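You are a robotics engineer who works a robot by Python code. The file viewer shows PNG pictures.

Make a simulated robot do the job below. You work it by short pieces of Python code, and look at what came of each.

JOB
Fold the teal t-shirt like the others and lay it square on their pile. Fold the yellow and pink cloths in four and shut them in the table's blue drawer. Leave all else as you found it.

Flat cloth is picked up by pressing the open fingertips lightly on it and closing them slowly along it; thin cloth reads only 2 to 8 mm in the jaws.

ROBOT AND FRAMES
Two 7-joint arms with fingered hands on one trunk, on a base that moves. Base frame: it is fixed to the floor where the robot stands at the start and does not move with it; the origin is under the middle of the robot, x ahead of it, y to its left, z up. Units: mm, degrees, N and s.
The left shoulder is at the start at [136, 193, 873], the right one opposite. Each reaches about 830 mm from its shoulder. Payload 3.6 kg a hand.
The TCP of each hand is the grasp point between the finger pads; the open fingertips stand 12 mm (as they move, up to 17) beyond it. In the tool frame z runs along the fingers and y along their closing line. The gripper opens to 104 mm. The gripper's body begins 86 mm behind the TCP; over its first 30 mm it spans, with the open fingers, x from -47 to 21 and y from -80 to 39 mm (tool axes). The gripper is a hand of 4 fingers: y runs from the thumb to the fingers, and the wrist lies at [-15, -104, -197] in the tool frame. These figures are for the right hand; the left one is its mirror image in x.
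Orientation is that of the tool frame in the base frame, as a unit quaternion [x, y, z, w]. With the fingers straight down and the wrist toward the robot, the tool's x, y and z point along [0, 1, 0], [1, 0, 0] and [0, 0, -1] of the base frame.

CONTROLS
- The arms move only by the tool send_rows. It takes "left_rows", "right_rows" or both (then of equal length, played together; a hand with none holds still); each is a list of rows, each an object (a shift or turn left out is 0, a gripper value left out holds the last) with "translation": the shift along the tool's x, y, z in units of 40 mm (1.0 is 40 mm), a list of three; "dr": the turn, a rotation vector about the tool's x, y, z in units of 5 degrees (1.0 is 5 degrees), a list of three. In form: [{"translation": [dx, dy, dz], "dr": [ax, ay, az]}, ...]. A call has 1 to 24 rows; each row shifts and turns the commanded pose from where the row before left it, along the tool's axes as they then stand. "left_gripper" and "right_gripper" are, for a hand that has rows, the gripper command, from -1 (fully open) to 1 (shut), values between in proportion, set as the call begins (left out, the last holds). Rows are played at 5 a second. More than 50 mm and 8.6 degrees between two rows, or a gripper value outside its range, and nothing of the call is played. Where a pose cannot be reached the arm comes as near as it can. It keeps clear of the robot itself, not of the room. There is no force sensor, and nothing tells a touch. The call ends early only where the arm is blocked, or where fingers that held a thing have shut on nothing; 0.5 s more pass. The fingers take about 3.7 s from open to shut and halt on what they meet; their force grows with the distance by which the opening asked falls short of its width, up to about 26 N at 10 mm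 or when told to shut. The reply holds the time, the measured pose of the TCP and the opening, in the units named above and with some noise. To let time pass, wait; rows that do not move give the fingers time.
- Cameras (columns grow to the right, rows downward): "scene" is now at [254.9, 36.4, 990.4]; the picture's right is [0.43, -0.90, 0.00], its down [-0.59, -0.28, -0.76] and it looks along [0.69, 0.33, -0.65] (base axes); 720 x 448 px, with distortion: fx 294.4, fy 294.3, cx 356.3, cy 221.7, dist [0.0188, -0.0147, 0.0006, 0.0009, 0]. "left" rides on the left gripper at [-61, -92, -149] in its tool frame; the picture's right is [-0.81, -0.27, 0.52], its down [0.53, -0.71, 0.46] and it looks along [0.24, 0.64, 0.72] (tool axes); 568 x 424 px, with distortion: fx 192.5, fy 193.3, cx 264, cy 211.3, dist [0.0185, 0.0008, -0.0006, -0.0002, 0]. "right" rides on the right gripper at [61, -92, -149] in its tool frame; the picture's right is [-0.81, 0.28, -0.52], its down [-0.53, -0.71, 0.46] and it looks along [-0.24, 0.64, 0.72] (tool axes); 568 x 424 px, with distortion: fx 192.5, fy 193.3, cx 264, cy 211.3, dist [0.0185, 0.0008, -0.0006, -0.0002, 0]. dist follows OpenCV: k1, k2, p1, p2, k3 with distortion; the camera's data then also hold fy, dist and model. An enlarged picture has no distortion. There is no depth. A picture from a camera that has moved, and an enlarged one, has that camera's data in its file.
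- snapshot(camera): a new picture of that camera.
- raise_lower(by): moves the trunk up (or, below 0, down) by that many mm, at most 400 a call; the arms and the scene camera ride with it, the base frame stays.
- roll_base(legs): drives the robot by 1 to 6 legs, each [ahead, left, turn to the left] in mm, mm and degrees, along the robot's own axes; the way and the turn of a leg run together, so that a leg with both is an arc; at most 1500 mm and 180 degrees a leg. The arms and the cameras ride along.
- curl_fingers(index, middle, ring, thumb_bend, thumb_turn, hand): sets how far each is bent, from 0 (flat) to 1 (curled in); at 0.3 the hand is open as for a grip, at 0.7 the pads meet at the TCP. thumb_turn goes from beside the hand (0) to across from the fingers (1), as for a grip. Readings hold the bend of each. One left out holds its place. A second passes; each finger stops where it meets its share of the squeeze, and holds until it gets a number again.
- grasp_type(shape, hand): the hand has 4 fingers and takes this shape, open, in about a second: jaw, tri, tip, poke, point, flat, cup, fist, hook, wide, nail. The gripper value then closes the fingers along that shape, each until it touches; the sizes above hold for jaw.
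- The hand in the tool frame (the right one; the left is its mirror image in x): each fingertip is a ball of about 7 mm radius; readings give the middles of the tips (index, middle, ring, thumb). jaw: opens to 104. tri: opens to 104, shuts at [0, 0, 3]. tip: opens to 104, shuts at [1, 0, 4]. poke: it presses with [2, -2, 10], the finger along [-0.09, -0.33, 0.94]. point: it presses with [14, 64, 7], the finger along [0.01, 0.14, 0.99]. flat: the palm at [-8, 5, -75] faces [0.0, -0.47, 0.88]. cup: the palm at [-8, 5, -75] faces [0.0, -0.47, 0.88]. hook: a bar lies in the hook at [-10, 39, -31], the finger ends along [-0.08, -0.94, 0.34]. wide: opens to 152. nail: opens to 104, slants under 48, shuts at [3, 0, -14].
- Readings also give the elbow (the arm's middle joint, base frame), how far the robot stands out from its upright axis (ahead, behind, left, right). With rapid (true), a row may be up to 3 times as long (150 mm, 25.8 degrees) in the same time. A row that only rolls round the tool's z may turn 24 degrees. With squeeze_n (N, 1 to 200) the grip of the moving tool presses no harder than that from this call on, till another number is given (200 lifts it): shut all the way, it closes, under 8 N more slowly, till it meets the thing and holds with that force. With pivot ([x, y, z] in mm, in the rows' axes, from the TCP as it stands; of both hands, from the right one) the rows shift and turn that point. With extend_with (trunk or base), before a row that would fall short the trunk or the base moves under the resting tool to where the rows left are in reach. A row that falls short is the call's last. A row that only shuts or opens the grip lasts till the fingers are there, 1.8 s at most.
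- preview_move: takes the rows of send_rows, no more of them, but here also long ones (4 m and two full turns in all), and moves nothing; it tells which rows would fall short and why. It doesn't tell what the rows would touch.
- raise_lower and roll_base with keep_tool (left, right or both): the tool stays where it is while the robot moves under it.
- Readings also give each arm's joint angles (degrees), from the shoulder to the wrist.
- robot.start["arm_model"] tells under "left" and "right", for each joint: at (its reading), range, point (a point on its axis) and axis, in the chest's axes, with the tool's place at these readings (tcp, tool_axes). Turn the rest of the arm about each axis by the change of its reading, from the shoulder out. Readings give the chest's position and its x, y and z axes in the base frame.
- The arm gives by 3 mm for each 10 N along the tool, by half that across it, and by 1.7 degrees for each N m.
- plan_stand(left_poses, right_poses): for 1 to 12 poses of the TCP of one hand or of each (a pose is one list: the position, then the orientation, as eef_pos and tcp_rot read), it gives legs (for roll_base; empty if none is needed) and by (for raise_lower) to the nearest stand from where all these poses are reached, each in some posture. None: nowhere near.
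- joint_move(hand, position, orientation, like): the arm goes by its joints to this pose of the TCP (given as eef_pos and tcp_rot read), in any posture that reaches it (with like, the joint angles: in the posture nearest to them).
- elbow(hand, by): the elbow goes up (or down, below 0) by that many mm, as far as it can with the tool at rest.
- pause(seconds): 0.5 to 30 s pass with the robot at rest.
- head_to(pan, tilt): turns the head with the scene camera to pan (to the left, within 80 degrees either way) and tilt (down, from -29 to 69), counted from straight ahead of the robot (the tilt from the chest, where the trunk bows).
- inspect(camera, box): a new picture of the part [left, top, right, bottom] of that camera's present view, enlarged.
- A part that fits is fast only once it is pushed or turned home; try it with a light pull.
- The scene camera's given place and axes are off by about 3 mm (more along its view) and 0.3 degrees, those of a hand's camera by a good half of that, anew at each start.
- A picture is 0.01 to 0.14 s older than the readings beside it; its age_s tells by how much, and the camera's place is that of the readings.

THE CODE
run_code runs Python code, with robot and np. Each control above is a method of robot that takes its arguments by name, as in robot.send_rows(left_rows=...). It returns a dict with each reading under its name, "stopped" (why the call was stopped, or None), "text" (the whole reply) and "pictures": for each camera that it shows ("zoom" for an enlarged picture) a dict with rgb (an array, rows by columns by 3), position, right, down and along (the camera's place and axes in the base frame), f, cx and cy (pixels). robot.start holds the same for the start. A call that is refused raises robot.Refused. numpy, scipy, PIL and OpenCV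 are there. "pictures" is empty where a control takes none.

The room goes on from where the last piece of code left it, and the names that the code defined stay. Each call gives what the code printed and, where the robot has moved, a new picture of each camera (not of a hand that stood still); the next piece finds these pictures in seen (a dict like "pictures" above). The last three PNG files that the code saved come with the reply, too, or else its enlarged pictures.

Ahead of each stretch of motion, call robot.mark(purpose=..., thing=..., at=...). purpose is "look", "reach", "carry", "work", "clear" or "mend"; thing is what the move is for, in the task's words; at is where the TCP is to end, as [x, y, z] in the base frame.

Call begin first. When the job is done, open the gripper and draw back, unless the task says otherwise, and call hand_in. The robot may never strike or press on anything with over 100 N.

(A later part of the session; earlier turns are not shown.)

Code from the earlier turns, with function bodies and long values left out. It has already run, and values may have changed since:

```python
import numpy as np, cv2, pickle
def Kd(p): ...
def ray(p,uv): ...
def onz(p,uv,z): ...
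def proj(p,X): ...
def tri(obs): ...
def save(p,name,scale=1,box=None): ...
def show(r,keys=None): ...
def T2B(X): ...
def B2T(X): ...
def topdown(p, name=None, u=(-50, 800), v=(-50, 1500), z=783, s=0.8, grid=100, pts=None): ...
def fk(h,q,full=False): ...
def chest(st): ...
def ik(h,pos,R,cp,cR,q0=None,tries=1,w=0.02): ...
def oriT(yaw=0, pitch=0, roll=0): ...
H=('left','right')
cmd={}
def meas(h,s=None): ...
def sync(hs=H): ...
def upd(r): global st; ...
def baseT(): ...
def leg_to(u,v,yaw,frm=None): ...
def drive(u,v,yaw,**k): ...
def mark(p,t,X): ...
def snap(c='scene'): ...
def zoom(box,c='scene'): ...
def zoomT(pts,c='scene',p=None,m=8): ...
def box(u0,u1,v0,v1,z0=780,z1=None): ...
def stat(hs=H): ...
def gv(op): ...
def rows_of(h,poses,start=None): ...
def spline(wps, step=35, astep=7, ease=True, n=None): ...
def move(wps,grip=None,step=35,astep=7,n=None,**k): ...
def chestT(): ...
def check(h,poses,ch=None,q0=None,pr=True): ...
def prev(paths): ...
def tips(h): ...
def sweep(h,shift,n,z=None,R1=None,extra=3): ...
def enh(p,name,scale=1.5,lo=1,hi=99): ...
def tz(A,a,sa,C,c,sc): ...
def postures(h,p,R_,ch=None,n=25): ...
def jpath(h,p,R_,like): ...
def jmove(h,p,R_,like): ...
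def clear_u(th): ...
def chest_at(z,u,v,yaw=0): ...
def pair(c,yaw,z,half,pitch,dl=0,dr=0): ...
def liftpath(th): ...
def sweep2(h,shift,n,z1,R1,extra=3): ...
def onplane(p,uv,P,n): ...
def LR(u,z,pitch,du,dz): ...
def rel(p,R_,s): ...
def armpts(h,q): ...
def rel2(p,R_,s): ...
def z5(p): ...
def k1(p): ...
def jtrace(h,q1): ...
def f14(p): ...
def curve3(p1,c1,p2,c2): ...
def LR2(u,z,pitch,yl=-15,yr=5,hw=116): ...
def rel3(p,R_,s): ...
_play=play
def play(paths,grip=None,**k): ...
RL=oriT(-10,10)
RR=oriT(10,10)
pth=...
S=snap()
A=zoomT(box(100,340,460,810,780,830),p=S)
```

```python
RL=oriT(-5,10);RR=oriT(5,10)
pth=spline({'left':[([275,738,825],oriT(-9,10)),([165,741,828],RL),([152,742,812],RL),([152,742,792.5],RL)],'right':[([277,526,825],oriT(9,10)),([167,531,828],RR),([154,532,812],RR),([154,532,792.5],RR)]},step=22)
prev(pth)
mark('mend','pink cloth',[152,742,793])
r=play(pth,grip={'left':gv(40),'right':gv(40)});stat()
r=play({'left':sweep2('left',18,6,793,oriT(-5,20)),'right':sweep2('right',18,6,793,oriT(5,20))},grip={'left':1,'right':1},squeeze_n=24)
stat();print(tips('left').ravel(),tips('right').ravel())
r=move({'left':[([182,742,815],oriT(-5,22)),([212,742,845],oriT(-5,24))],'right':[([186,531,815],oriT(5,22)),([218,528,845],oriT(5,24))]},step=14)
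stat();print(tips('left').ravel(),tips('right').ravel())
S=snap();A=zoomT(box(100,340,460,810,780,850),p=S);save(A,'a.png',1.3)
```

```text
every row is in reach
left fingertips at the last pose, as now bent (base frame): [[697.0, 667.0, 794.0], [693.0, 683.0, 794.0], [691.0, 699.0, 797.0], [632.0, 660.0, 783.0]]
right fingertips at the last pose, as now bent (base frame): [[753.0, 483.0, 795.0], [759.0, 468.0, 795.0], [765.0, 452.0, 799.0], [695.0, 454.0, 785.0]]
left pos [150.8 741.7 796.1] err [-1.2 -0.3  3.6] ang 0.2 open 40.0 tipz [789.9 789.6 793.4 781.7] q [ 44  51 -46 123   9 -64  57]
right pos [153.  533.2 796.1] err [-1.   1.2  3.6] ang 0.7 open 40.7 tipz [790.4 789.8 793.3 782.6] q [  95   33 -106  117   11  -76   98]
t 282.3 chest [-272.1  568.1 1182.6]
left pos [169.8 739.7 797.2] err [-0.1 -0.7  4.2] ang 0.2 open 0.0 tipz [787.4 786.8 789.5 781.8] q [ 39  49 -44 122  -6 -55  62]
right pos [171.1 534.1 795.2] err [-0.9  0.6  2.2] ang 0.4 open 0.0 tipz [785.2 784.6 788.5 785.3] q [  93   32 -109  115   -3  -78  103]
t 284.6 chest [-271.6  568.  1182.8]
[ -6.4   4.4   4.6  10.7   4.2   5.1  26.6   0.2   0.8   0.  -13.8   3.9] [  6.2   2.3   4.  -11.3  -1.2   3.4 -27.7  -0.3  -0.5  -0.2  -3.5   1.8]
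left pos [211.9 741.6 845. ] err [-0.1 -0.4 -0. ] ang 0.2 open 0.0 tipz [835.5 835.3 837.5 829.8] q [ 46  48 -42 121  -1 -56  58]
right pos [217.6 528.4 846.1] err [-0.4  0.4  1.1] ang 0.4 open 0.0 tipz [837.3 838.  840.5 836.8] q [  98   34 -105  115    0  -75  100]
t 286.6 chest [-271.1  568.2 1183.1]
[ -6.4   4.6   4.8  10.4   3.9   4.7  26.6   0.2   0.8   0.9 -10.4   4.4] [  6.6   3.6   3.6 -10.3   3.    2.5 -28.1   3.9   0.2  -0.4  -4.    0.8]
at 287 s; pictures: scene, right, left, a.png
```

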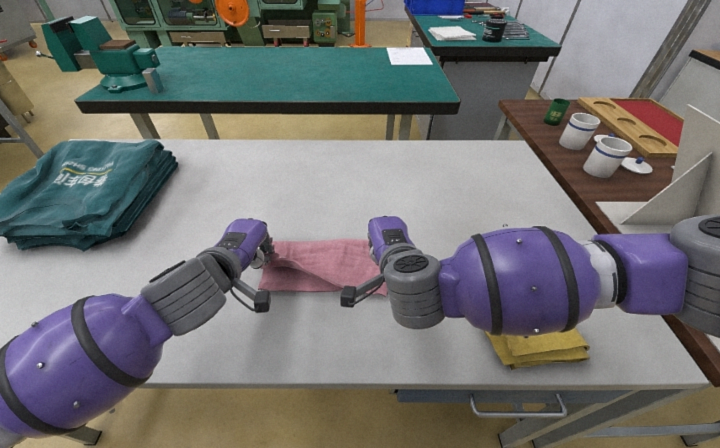

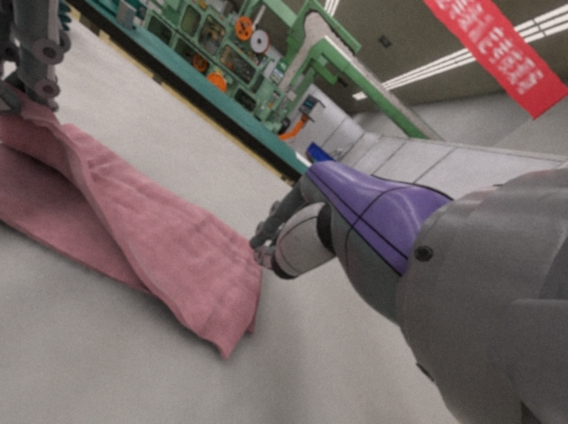

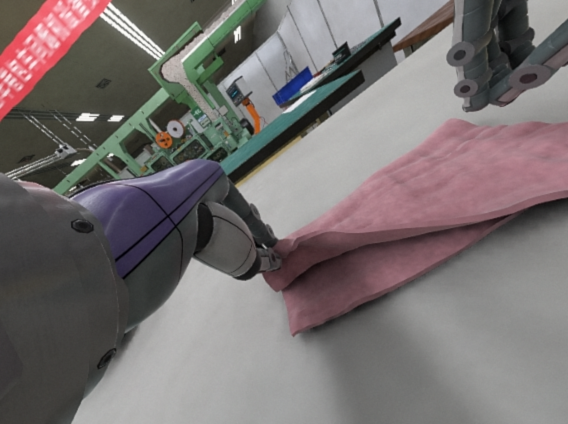

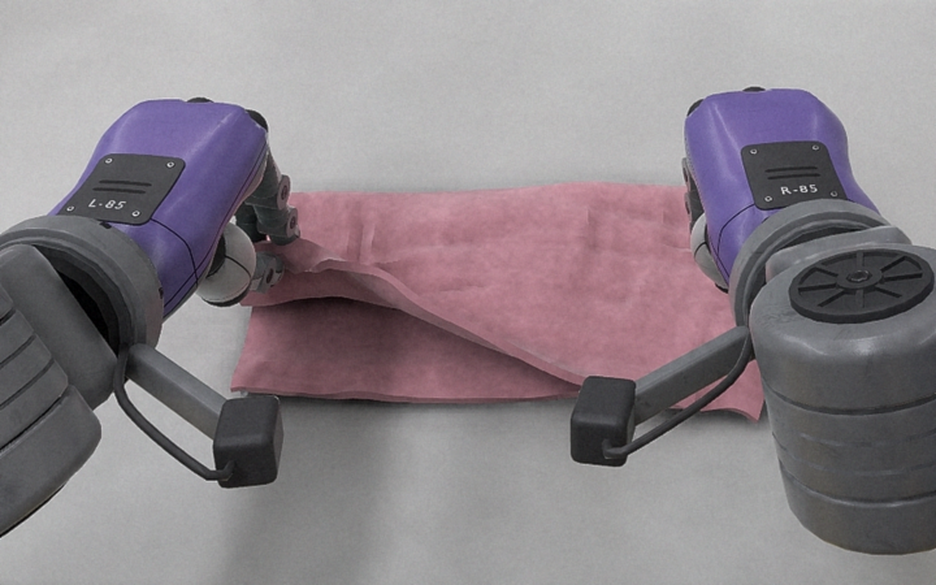

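```python
Rc=snap('right');K3=zoom([0,80,280,370],'right');save(K3,'b.png',1.8)
def curve4(p1,c1,s1,p2,c2,s2):
    c2=np.array(c2,float);t=np.linspace(0,len(c2)-1,300);d=np.stack([np.interp(t,range(len(c2)),c2[:,i]) for i in(0,1)],1)
    for a in c1:
        best=min((tri([(p1,(np.array(a)+.5)/s1-.5),(p2,(b+.5)/s2-.5)]) for b in d),key=lambda x:np.abs(x[1]).sum());print(B2T(best[0]),np.round(np.abs(best[1]).max(),1))
Lc=snap('left')
curve4(A,[(400,293),(460,327),(520,358),(575,382)],1.3,Lc,[(300,243),(340,244),(400,237),(460,226),(520,208),(567,197)],1)
print(B2T(onz(Rc,[(225,357),(253,332),(152,293)],785)),B2T(onz(A,(np.array([(757,418),(232,388),(400,398),(560,394)])+.5)/1.3-.5,785)))
```

```text
[217.5 686.1 800.2] 0.1
[201.8 655.1 793.6] 0.1
[185.4 624.5 790.8] 0.1
[171.9 597.3 791. ] 0.1
[[155.6 509.5 785. ]
 [185.7 488.5 785. ]
 [170.9 585.1 785. ]] [[155.8 510.8 785. ]
 [172.3 763.  785. ]
 [166.8 681.2 785. ]
 [168.9 604.6 785. ]]
at 287 s; pictures: b.png
```

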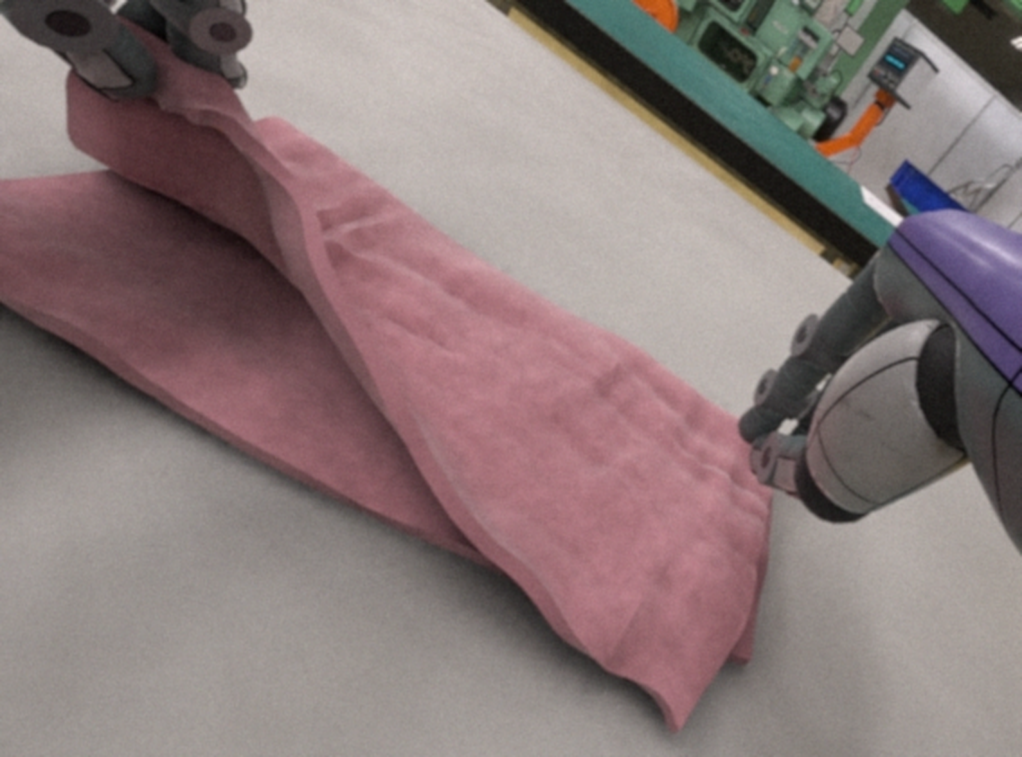

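```python
RR=oriT(85,4)
pth=spline({'right':[([190,522,850],oriT(45,14)),([168,522,822],RR),([168,522,806],RR),([168,522,792],RR)]},step=20,astep=7)
prev(pth)
mark('mend','pink cloth',[168,522,792])
r=play(pth,grip={'right':gv(47)});stat(['right'])
r=play({'right':sweep2('right',19,7,791.5,oriT(85,6))},grip={'right':1},squeeze_n=24)
stat(['right']);print(tips('right').ravel())
r=move({'right':[([180,541,815],oriT(85,6)),([212,541,842],oriT(80,6))]},step=14)
stat(['right']);print(tips('right').ravel())
ZL=zoom([240,60,568,360],'left');ZR=zoom([100,150,340,350],'right')
```

```text
every row is in reach
right fingertips at the last pose, as now bent (base frame): [[734.0, 463.0, 789.0], [751.0, 466.0, 790.0], [768.0, 470.0, 793.0], [743.0, 456.0, 792.0]]
right pos [167.9 522.5 794.3] err [-0.1  0.5  2.3] ang 0.5 open 48.2 tipz [785.6 786.8 790.  781.8] q [ 127   24 -144   89    4   20   76]
t 290.1 chest [-271.3  568.3 1183. ]
right pos [170.4 542.2 795.3] err [0.8 1.3 3.8] ang 0.6 open 0.5 tipz [783.6 785.9 788.6 782.8] q [ 125   24 -141   88    4   19   76]
t 292.6 chest [-271.4  568.3 1182.9]
[  7.2   4.2   5.1 -11.3   7.2   3.3 -28.4   1.2   0.   -1.3 -13.4   4. ]
right pos [211.9 541.8 843.3] err [-0.1  0.8  1.3] ang 0.3 open 0.0 tipz [831.7 833.6 836.1 832.4] q [ 130   23 -140   85   -1   23   89]
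t 294.6 chest [-270.9  568.1 1182.5]
[  7.2   4.2   5.1  -9.9   5.9   3.4 -28.4   0.1   0.2  -0.7  -8.5   3. ]
at 295 s; pictures: scene, right, 408_zoom.png, 409_zoom.png
```

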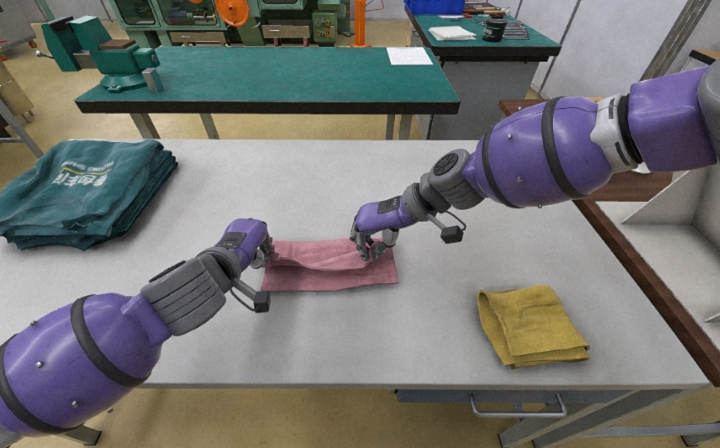

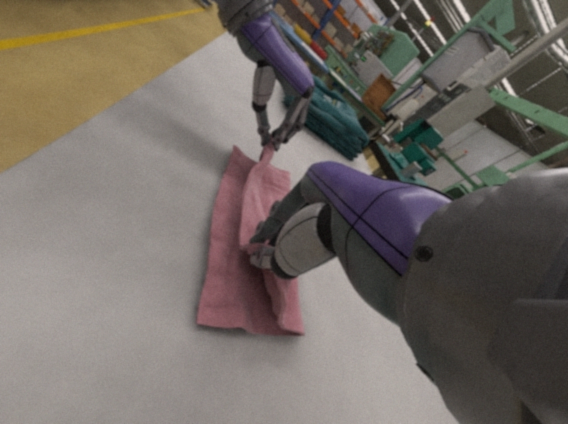

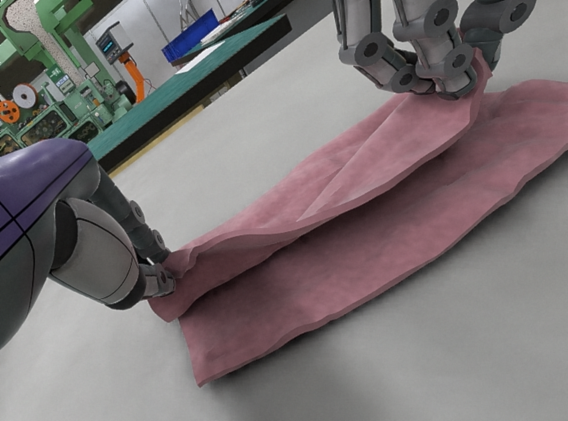

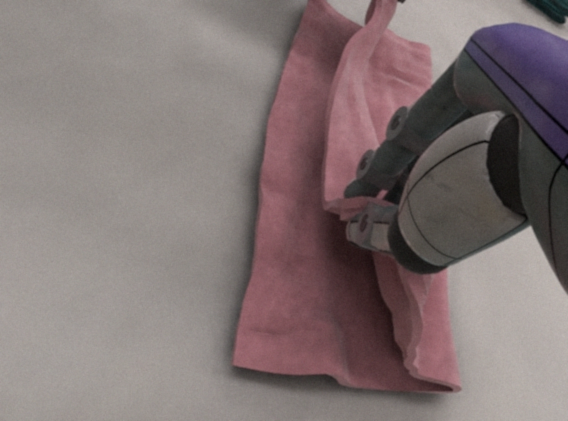

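```python
RL=oriT(-5,36);RR=oriT(82,6)
r=move({'left':[([200,742,822],oriT(-5,30)),([191,742,807],RL)],'right':[([203,534,820],RR),([197,529,802],RR)]},step=12,astep=5)
stat()
mark('clear','pink cloth',[150,750,870])
pl,Rl=cmd['left'];pr,Rr_=cmd['right']
Lp=[(pl+d,Rl) for d in([-1,0,1],[-3,0,3],[-6,0,5],[-12,0,6],[-22,1,7],[-34,3,10],[-42,5,25],[-45,6,50])]
Rp=[(pr+d,Rr_) for d in([0,-2,0],[0,-5,1],[0,-8,1],[0,-11,1],[0,-14,2],[0,-17,4],[0,-22,20],[0,-30,48])]
r=play({'left':Lp,'right':Rp},grip={'left':gv(30),'right':gv(47)});stat()
S=snap();A=zoomT(box(100,340,460,810,780,830),p=S);save(A,'a.png',1.3);topdown(A,'c.png',u=(100,360),v=(440,840),z=788,s=2.2,grid=50);
```

```text
left pos [190.6 741.5 806.9] err [-0.4 -0.5 -0.1] ang 0.2 open 0.0 tipz [799.6 798.4 799.4 790.2] q [ 30  44 -38 117 -31 -42  73]
right pos [196.8 529.6 803.8] err [-0.2  0.6  1.8] ang 0.5 open 0.0 tipz [792.2 794.1 796.6 792.9] q [ 124   25 -139   84   -3   23   84]
t 296.2 chest [-270.9  568.1 1182.5]
left pos [145.7 748.  856.7] err [-0.3  0.  -0.3] ang 0.3 open 29.7 tipz [859.7 859.4 862.6 834.1] q [ 24  53 -35 132 -28 -50  73]
right pos [196.7 499.4 851.1] err [-0.3  0.4  1.1] ang 0.5 open 45.7 tipz [843.2 843.5 847.3 837.4] q [ 129   33 -135   89  -16   27   96]
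t 298.4 chest [-271.   568.2 1182.6]
at 298 s; pictures: scene, right, left, a.png, c.png
```

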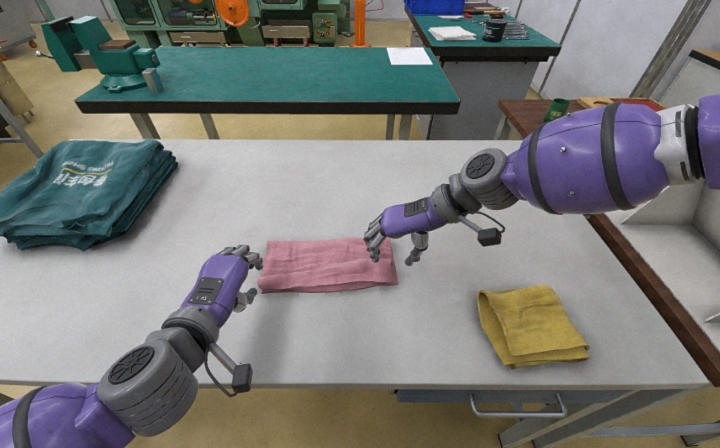

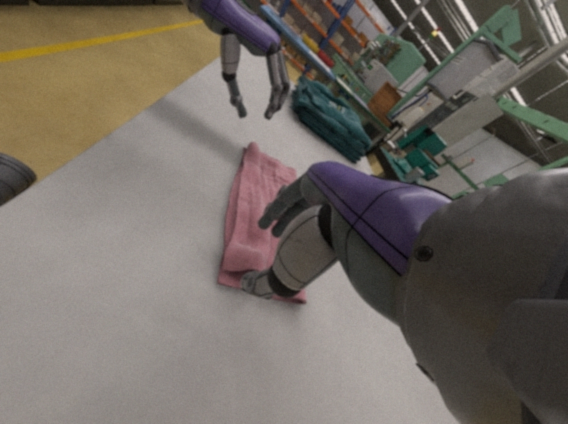

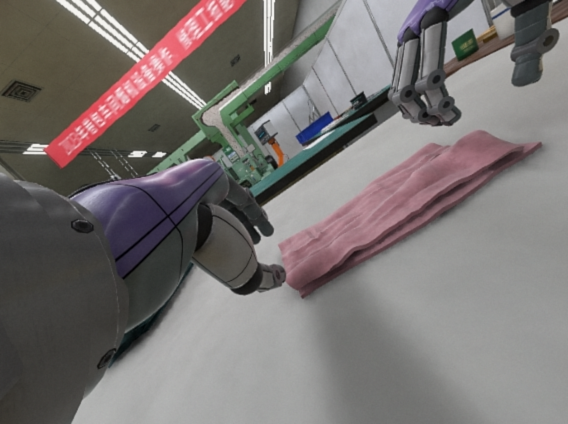

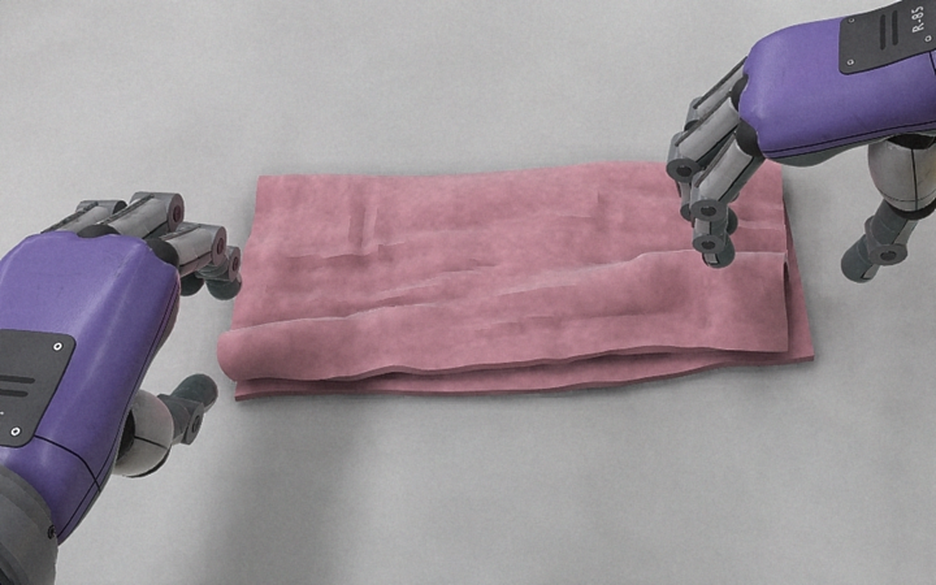

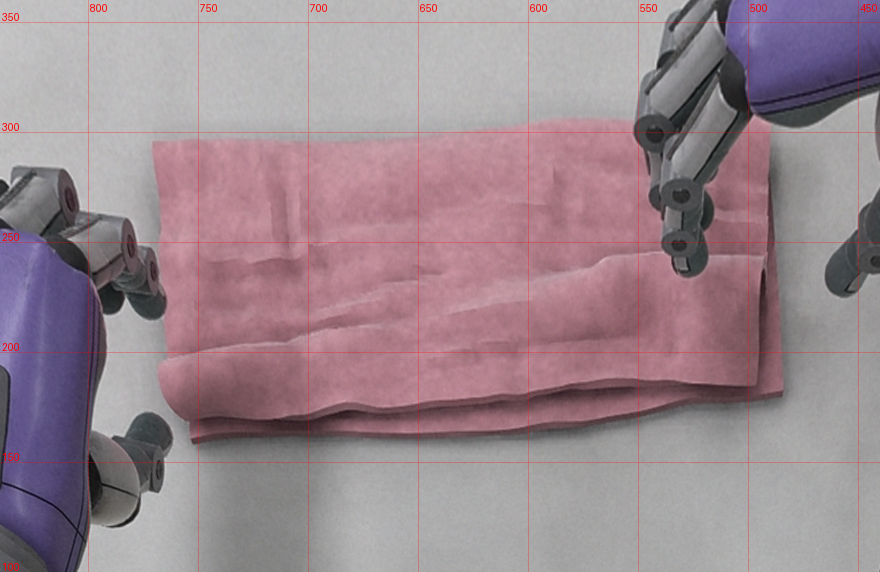

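```python
RR=oriT(90,-5)
pth=spline({'left':[([130,810,880],oriT(-12,38)),([90,880,890],oriT(-15,40)),([60,930,885],oriT(-18,42))],'right':[([205,590,875],oriT(85,2)),([221,745,840],RR),([222,750,815],RR)]},step=28)
prev(pth);c,cr=chestT()
for h in H: e,Q=check(h,pth[h]);print(*armpts(h,Q[-1]))
e,Q=check('right',[([222,750,792],RR),([230,650,890],oriT(90,15)),([238,560,860],oriT(92,38)),([240,515,822],oriT(92,48))],q0=Q[-1]);print(*armpts('right',Q[-1]))
```

```text
every row is in reach
left fingertips at the last pose, as now bent (base frame): [[542.0, 814.0, 897.0], [543.0, 831.0, 897.0], [541.0, 847.0, 900.0], [508.0, 821.0, 867.0]]
right fingertips at the last pose, as now bent (base frame): [[714.0, 721.0, 810.0], [730.0, 727.0, 810.0], [745.0, 731.0, 814.0], [737.0, 663.0, 816.0]]
left err [0 0 0 0 0 0 0 0 0 0 0 0 0] q end [-26  42  34 121 -47  19  96]
[-416.5  981.2 1022.2] [-134.8 1009.   961.6]
right err [0 0 0 0 0 0 0 0 0 0 0 0 0] q end [ 115  -19 -140   36  -14   43  114]
[  34.2  494.2 1139.4] [ 237.   663.2 1020.6]
right err [0 0 0 0] q end [  90   17 -101   21    5   85   58]
[  14.2  309.7 1024.9] [262.5 299.2 876.4]
at 298 s; pictures: scene
```

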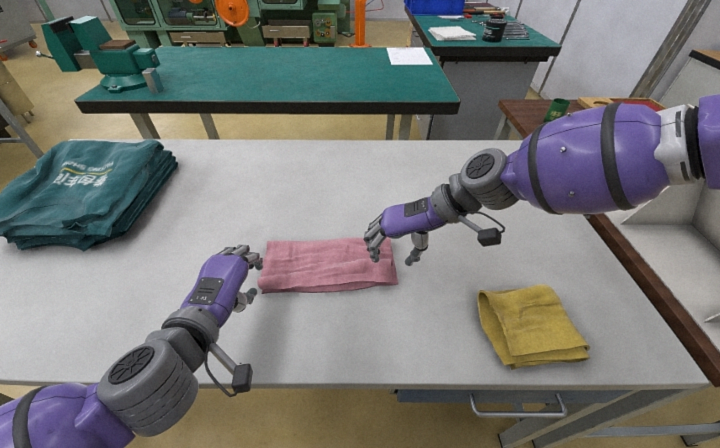

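```python
stat()
p=snap('scene'); save(p,'s.png',2)
print({k:len(v) for k,v in pth.items()})
for h in pth: print(h, pth[h][-1][0])
```

```text
left pos [145.7 748.  856.7] err [-0.3  0.  -0.3] ang 0.3 open 29.7 tipz [859.7 859.4 862.6 834.1] q [ 24  53 -35 132 -28 -50  73]
right pos [196.7 499.4 851.1] err [-0.3  0.4  1.1] ang 0.5 open 45.7 tipz [843.2 843.5 847.3 837.4] q [ 129   33 -135   89  -16   27   96]
t 298.4 chest [-271.   568.2 1182.6]
{'left': 13, 'right': 13}
left [ 60. 930. 885.]
right [222. 750. 815.]
at 298 s; pictures: s.png
```

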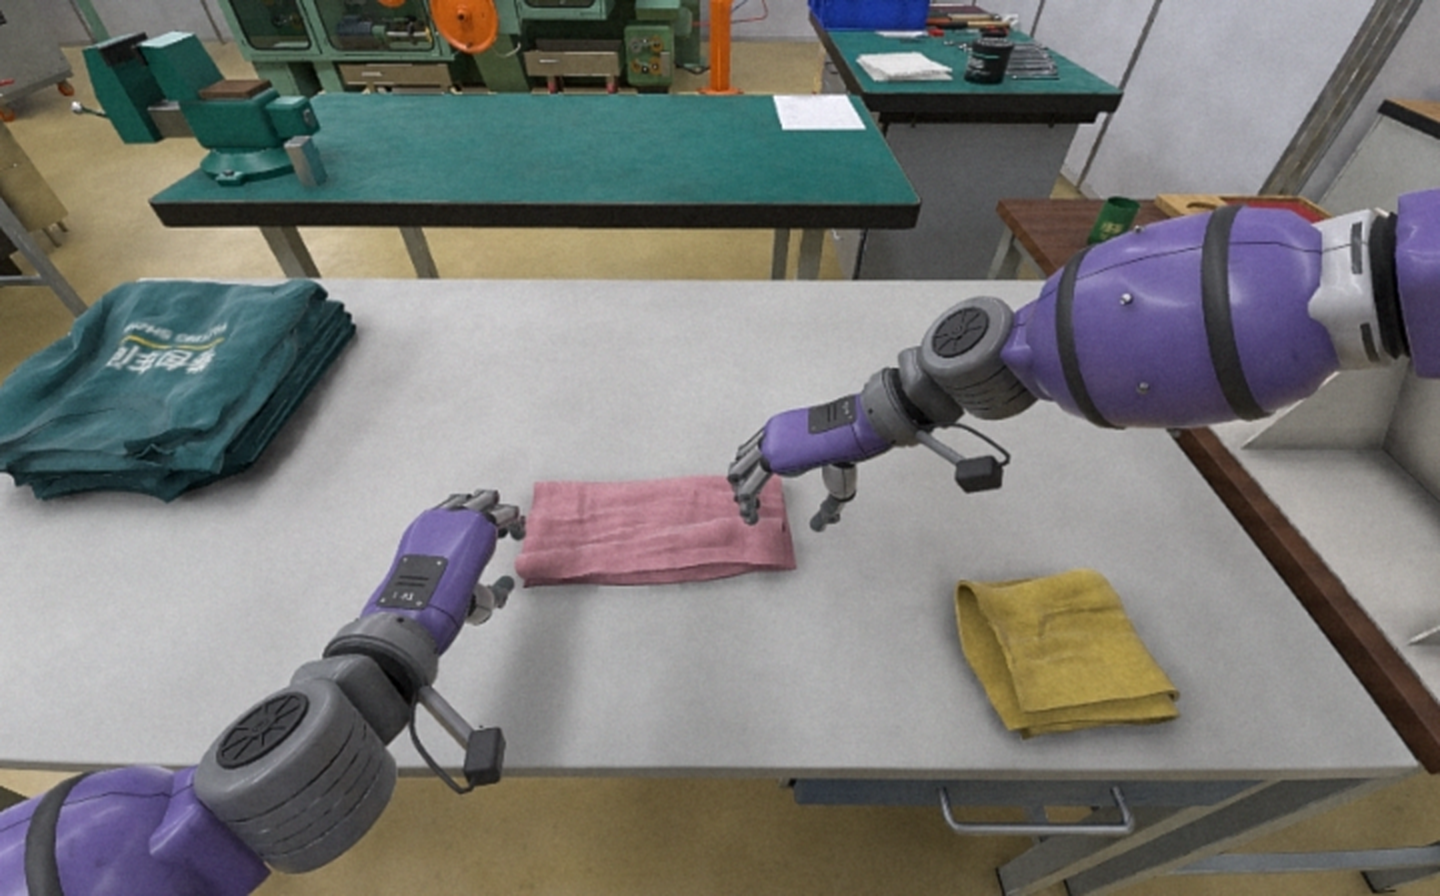

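```python
mark('reach','pink cloth, left end',(222,750,792))
r=play(pth,grip={'right':gv(54)})
stat()
p=snap('scene'); 
topdown(p,'t.png',u=(50,400),v=(400,900),z=785,s=2,grid=50)
pl=snap('left'); save(pl,'l.png',2)
```

```text
left pos [ 60.2 929.4 884.6] err [ 0.2 -0.6 -0.4] ang 0.2 open 29.7 tipz [889.7 889.5 892.5 860.2] q [-20  35  36 121 -62  26 108]
right pos [221.  750.1 816.6] err [-1.   0.1  1.6] ang 0.4 open 53.5 tipz [802.6 802.3 806.8 809.6] q [ 108  -13 -114   37  -50   48  125]
t 301.6 chest [-270.9  568.1 1182.9]
at 302 s; pictures: scene, right, left, t.png, l.png
```

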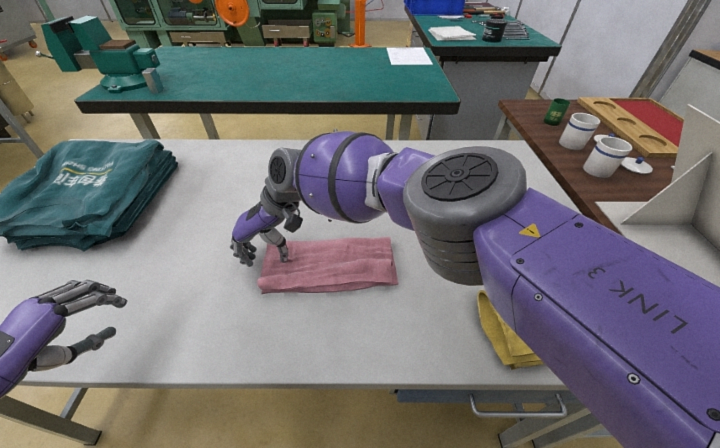

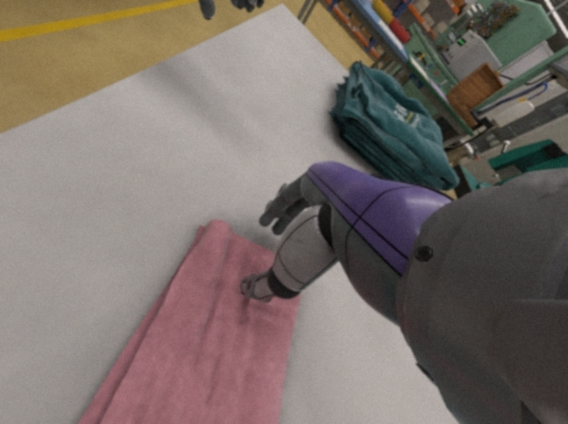

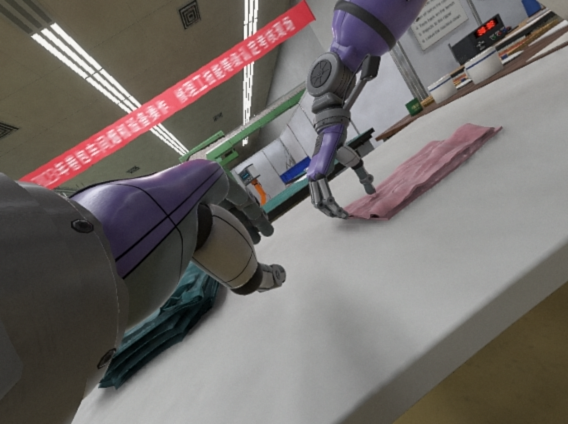

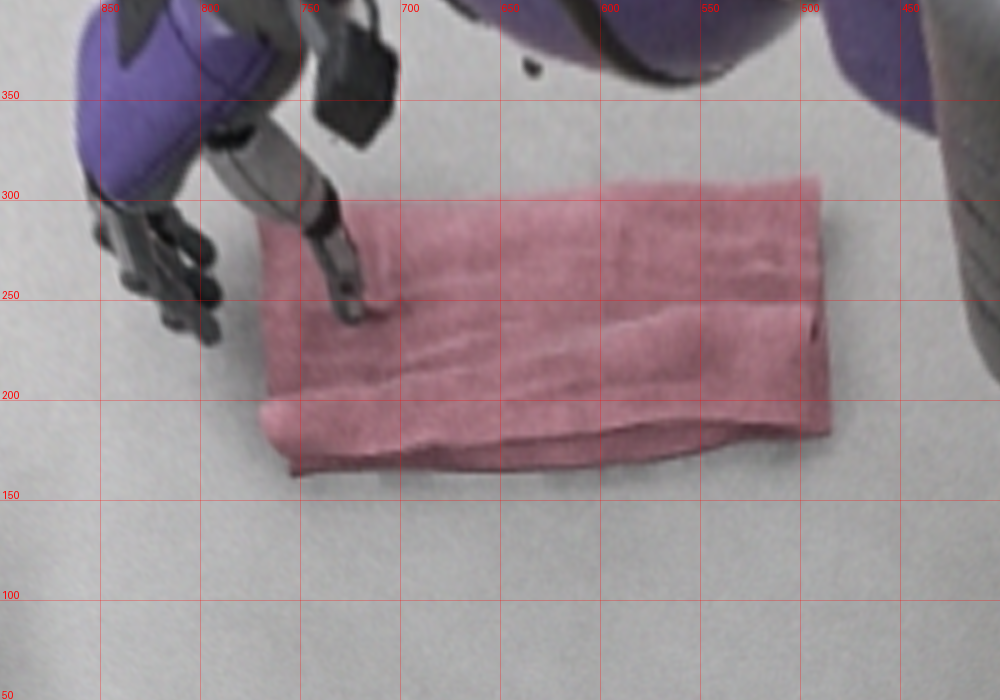

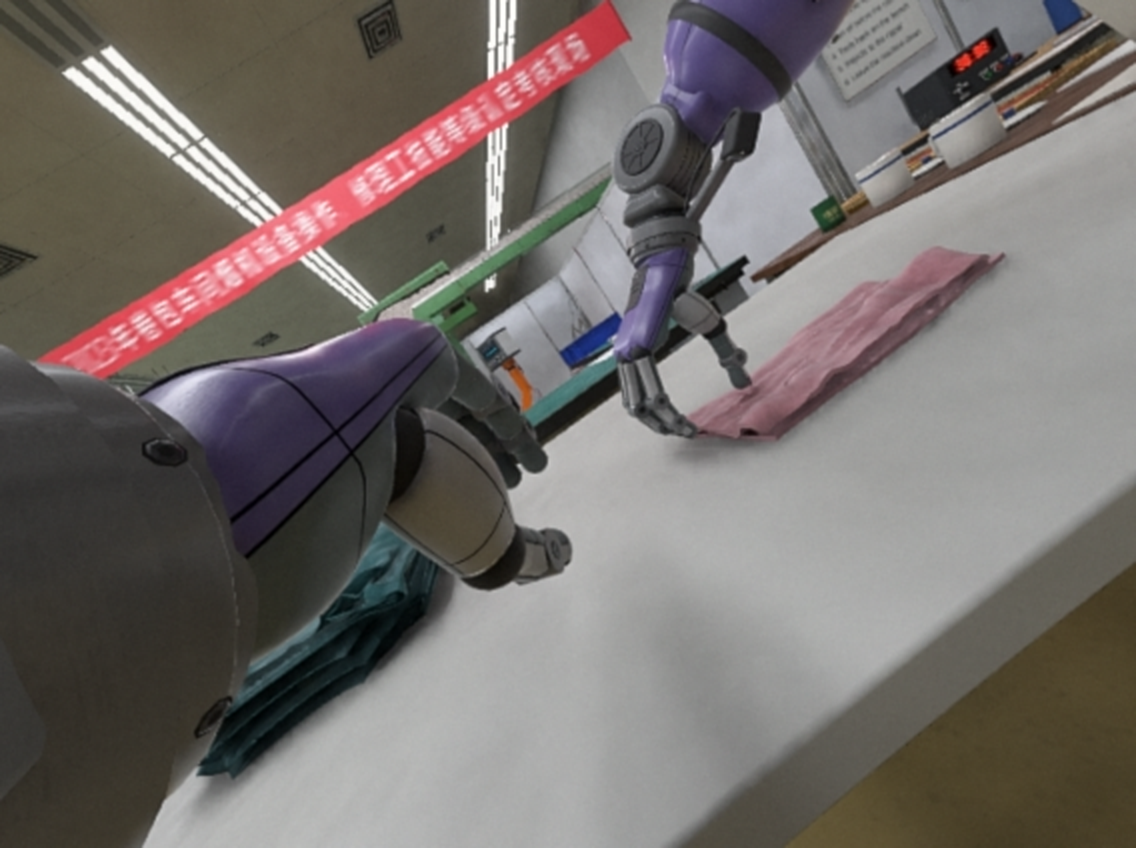

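```python
r=move({'right':[((222,748,791.5),oriT(90,-4))]},step=12)
stat()
z=zoomT(box(150,320,690,810,775,830),'left'); save(z,'l.png',1)
```

```text
left pos [ 59.6 929.4 885. ] err [-0.4 -0.6  0. ] ang 0.2 open 29.7 tipz [890.1 889.9 892.9 860.6] q [-20  35  36 121 -62  26 108]
right pos [221.  748.8 794.4] err [-1.   0.8  2.9] ang 0.3 open 53.6 tipz [780.9 780.6 785.1 786.9] q [ 104  -14 -110   33  -54   48  122]
t 302.5 chest [-271.4  568.1 1182.4]
at 302 s; pictures: scene, right, l.png
```

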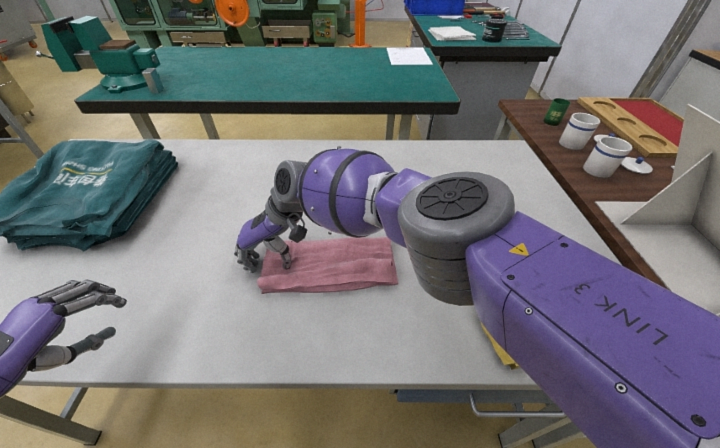

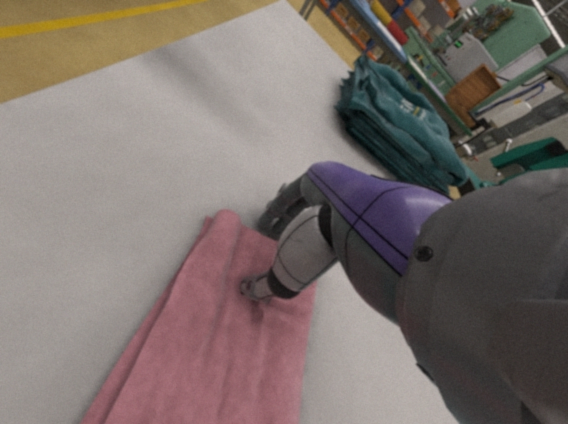

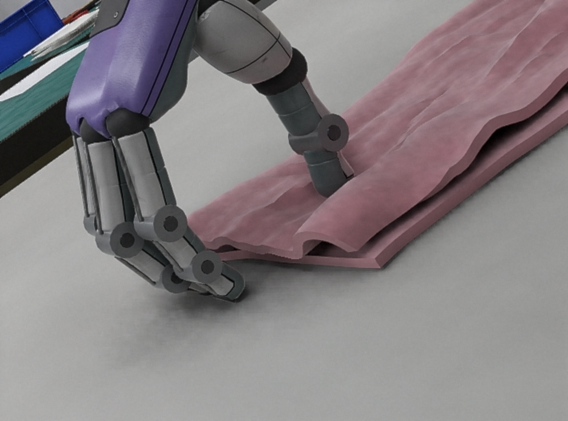

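```python
mark('work','pink cloth, second fold',(240,515,822))
r=play({'right':sweep2('right',-22,8,791,oriT(90,-12))},grip={'right':1},squeeze_n=24)
stat()
z=zoomT(box(150,320,670,810,775,840),'left'); save(z,'l0.png',1)
r=move({'right':[((223,722,822),oriT(90,-8))]},step=10)
stat()
z=zoomT(box(150,320,640,810,775,860),'left'); save(z,'l.png',1)
```

```text
left pos [ 59.9 929.4 885. ] err [-0.1 -0.6  0. ] ang 0.2 open 29.7 tipz [890.1 889.9 892.9 860.6] q [-20  35  36 121 -62  26 108]
right pos [220.8 726.7 793.7] err [-1.2  0.7  2.7] ang 0.2 open 0.0 tipz [782.9 782.8 785.6 785.6] q [ 102  -14 -100   32  -73   57  129]
t 305.1 chest [-271.3  568.  1182.7]
left pos [ 60.  929.6 884.9] err [ 0.  -0.4 -0.1] ang 0.2 open 29.7 tipz [890.  889.8 892.8 860.5] q [-20  35  36 121 -62  26 108]
right pos [221.9 722.6 823.8] err [-1.1  0.6  1.8] ang 0.4 open 0.0 tipz [811.1 812.1 816.7 815.4] q [104  -7 -94  45 -78  56 135]
t 306.6 chest [-271.   568.3 1182.6]
at 307 s; pictures: scene, right, l0.png, l.png
```

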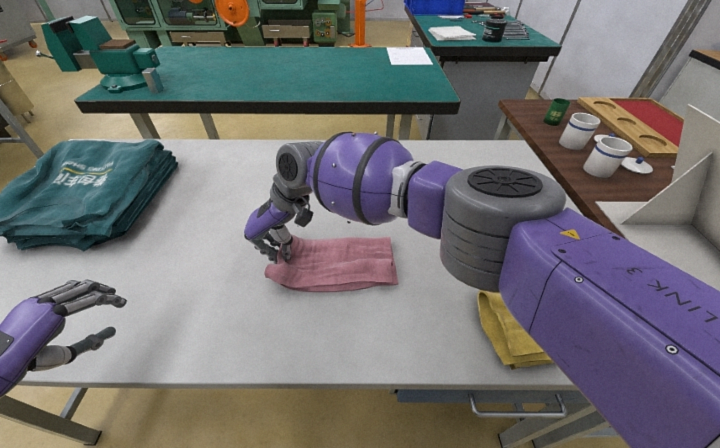

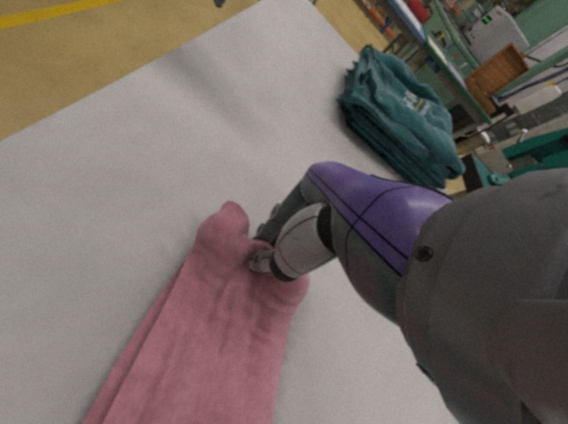

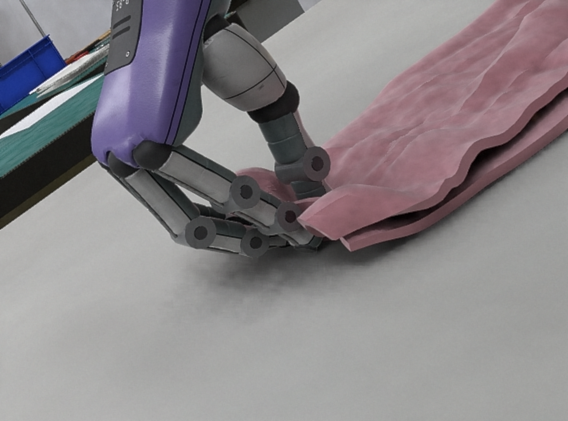

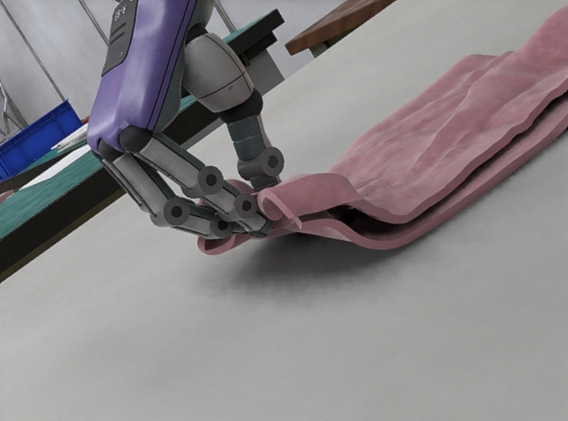

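```python
pth=spline({'right':[((226,700,860),oriT(90,2)),((230,645,885),oriT(90,18)),((236,565,858),oriT(91,38))]},step=22,astep=5)
check('right',pth['right'])
r=play(pth)
stat()
p=snap('scene'); 
topdown(p,'t.png',u=(50,400),v=(400,900),z=785,s=2,grid=50)
z=zoomT(box(150,320,470,700,775,880),'left'); save(z,'l.png',1.5)
```

```text
right err [0 0 0 0 0 0 0 0 0 0 0] q end [ 81  25 -60  57 -46  65  87]
left pos [ 60.  929.6 884.8] err [ 0.  -0.4 -0.2] ang 0.2 open 29.7 tipz [889.9 889.7 892.7 860.4] q [-20  35  36 121 -62  26 108]
right pos [235.2 565.2 859. ] err [-0.8  0.2  1. ] ang 0.2 open 0.0 tipz [851.6 850.9 852.1 842.8] q [ 81  26 -61  58 -46  64  87]
t 309.3 chest [-270.9  568.2 1182.6]
at 309 s; pictures: scene, right, t.png, l.png
```

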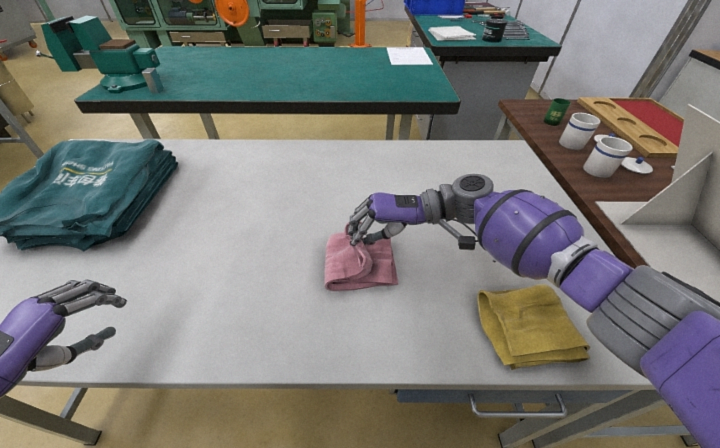

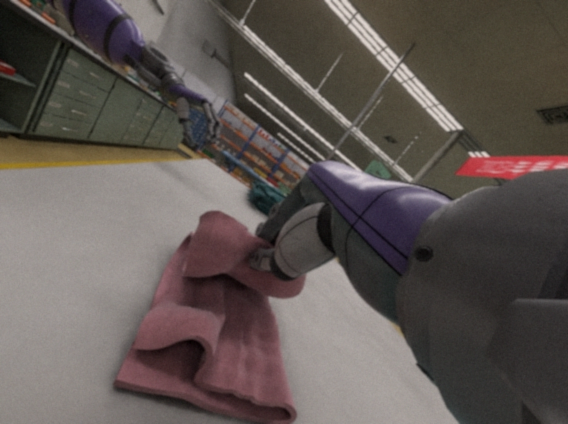

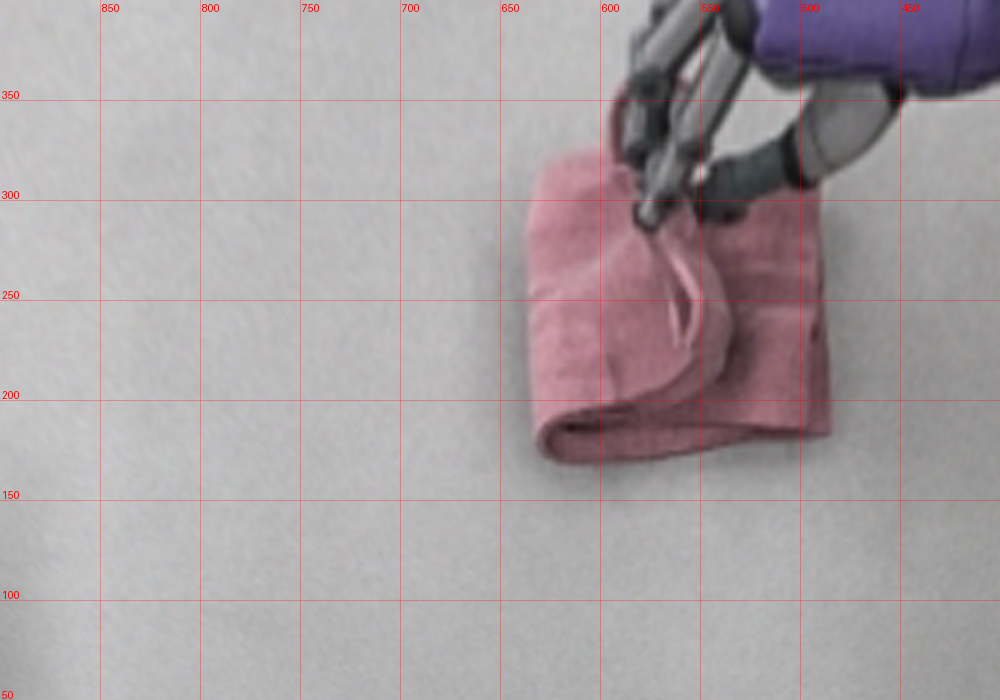

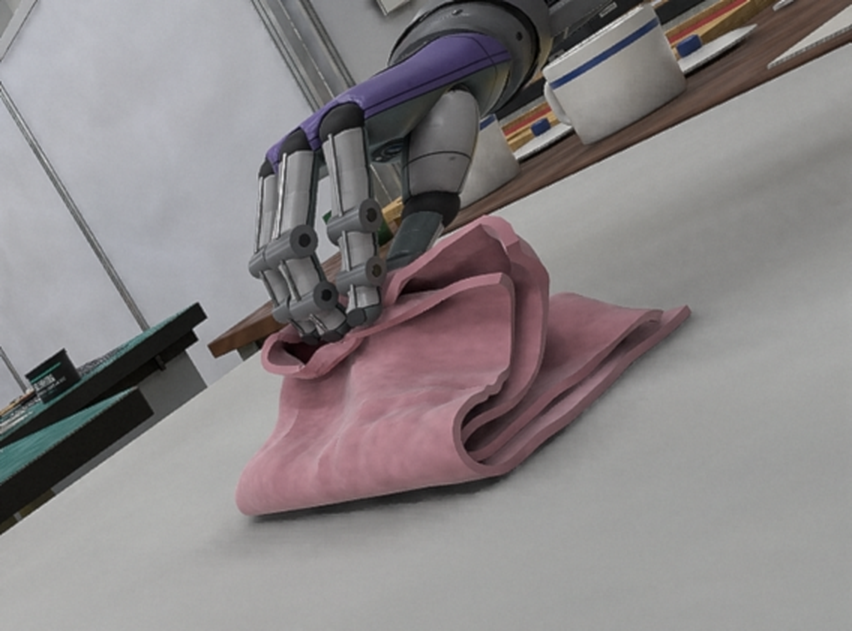

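```python
pth=spline({'right':[((239,538,840),oriT(92,44)),((241,520,826),oriT(92,48))]},step=14,astep=4)
check('right',pth['right'])
r=play(pth)
stat()
p=snap('scene'); 
topdown(p,'t.png',u=(100,400),v=(400,750),z=790,s=2.5,grid=50)
z=zoomT(box(150,320,470,660,775,860),'left'); save(z,'l.png',1.5)
```

```text
right err [0 0 0 0 0 0] q end [ 82  16 -55  25 -39  86  68]
left pos [ 60.  929.7 884.7] err [ 0.  -0.3 -0.3] ang 0.2 open 29.7 tipz [889.8 889.6 892.6 860.3] q [-20  35  36 121 -62  26 108]
right pos [240.2 520.5 826.8] err [-0.8  0.5  0.8] ang 0.2 open 0.0 tipz [820.9 819.9 820.1 809.1] q [ 81  17 -55  25 -38  86  68]
t 310.9 chest [-270.9  568.3 1182.6]
at 311 s; pictures: scene, right, t.png, l.png
```

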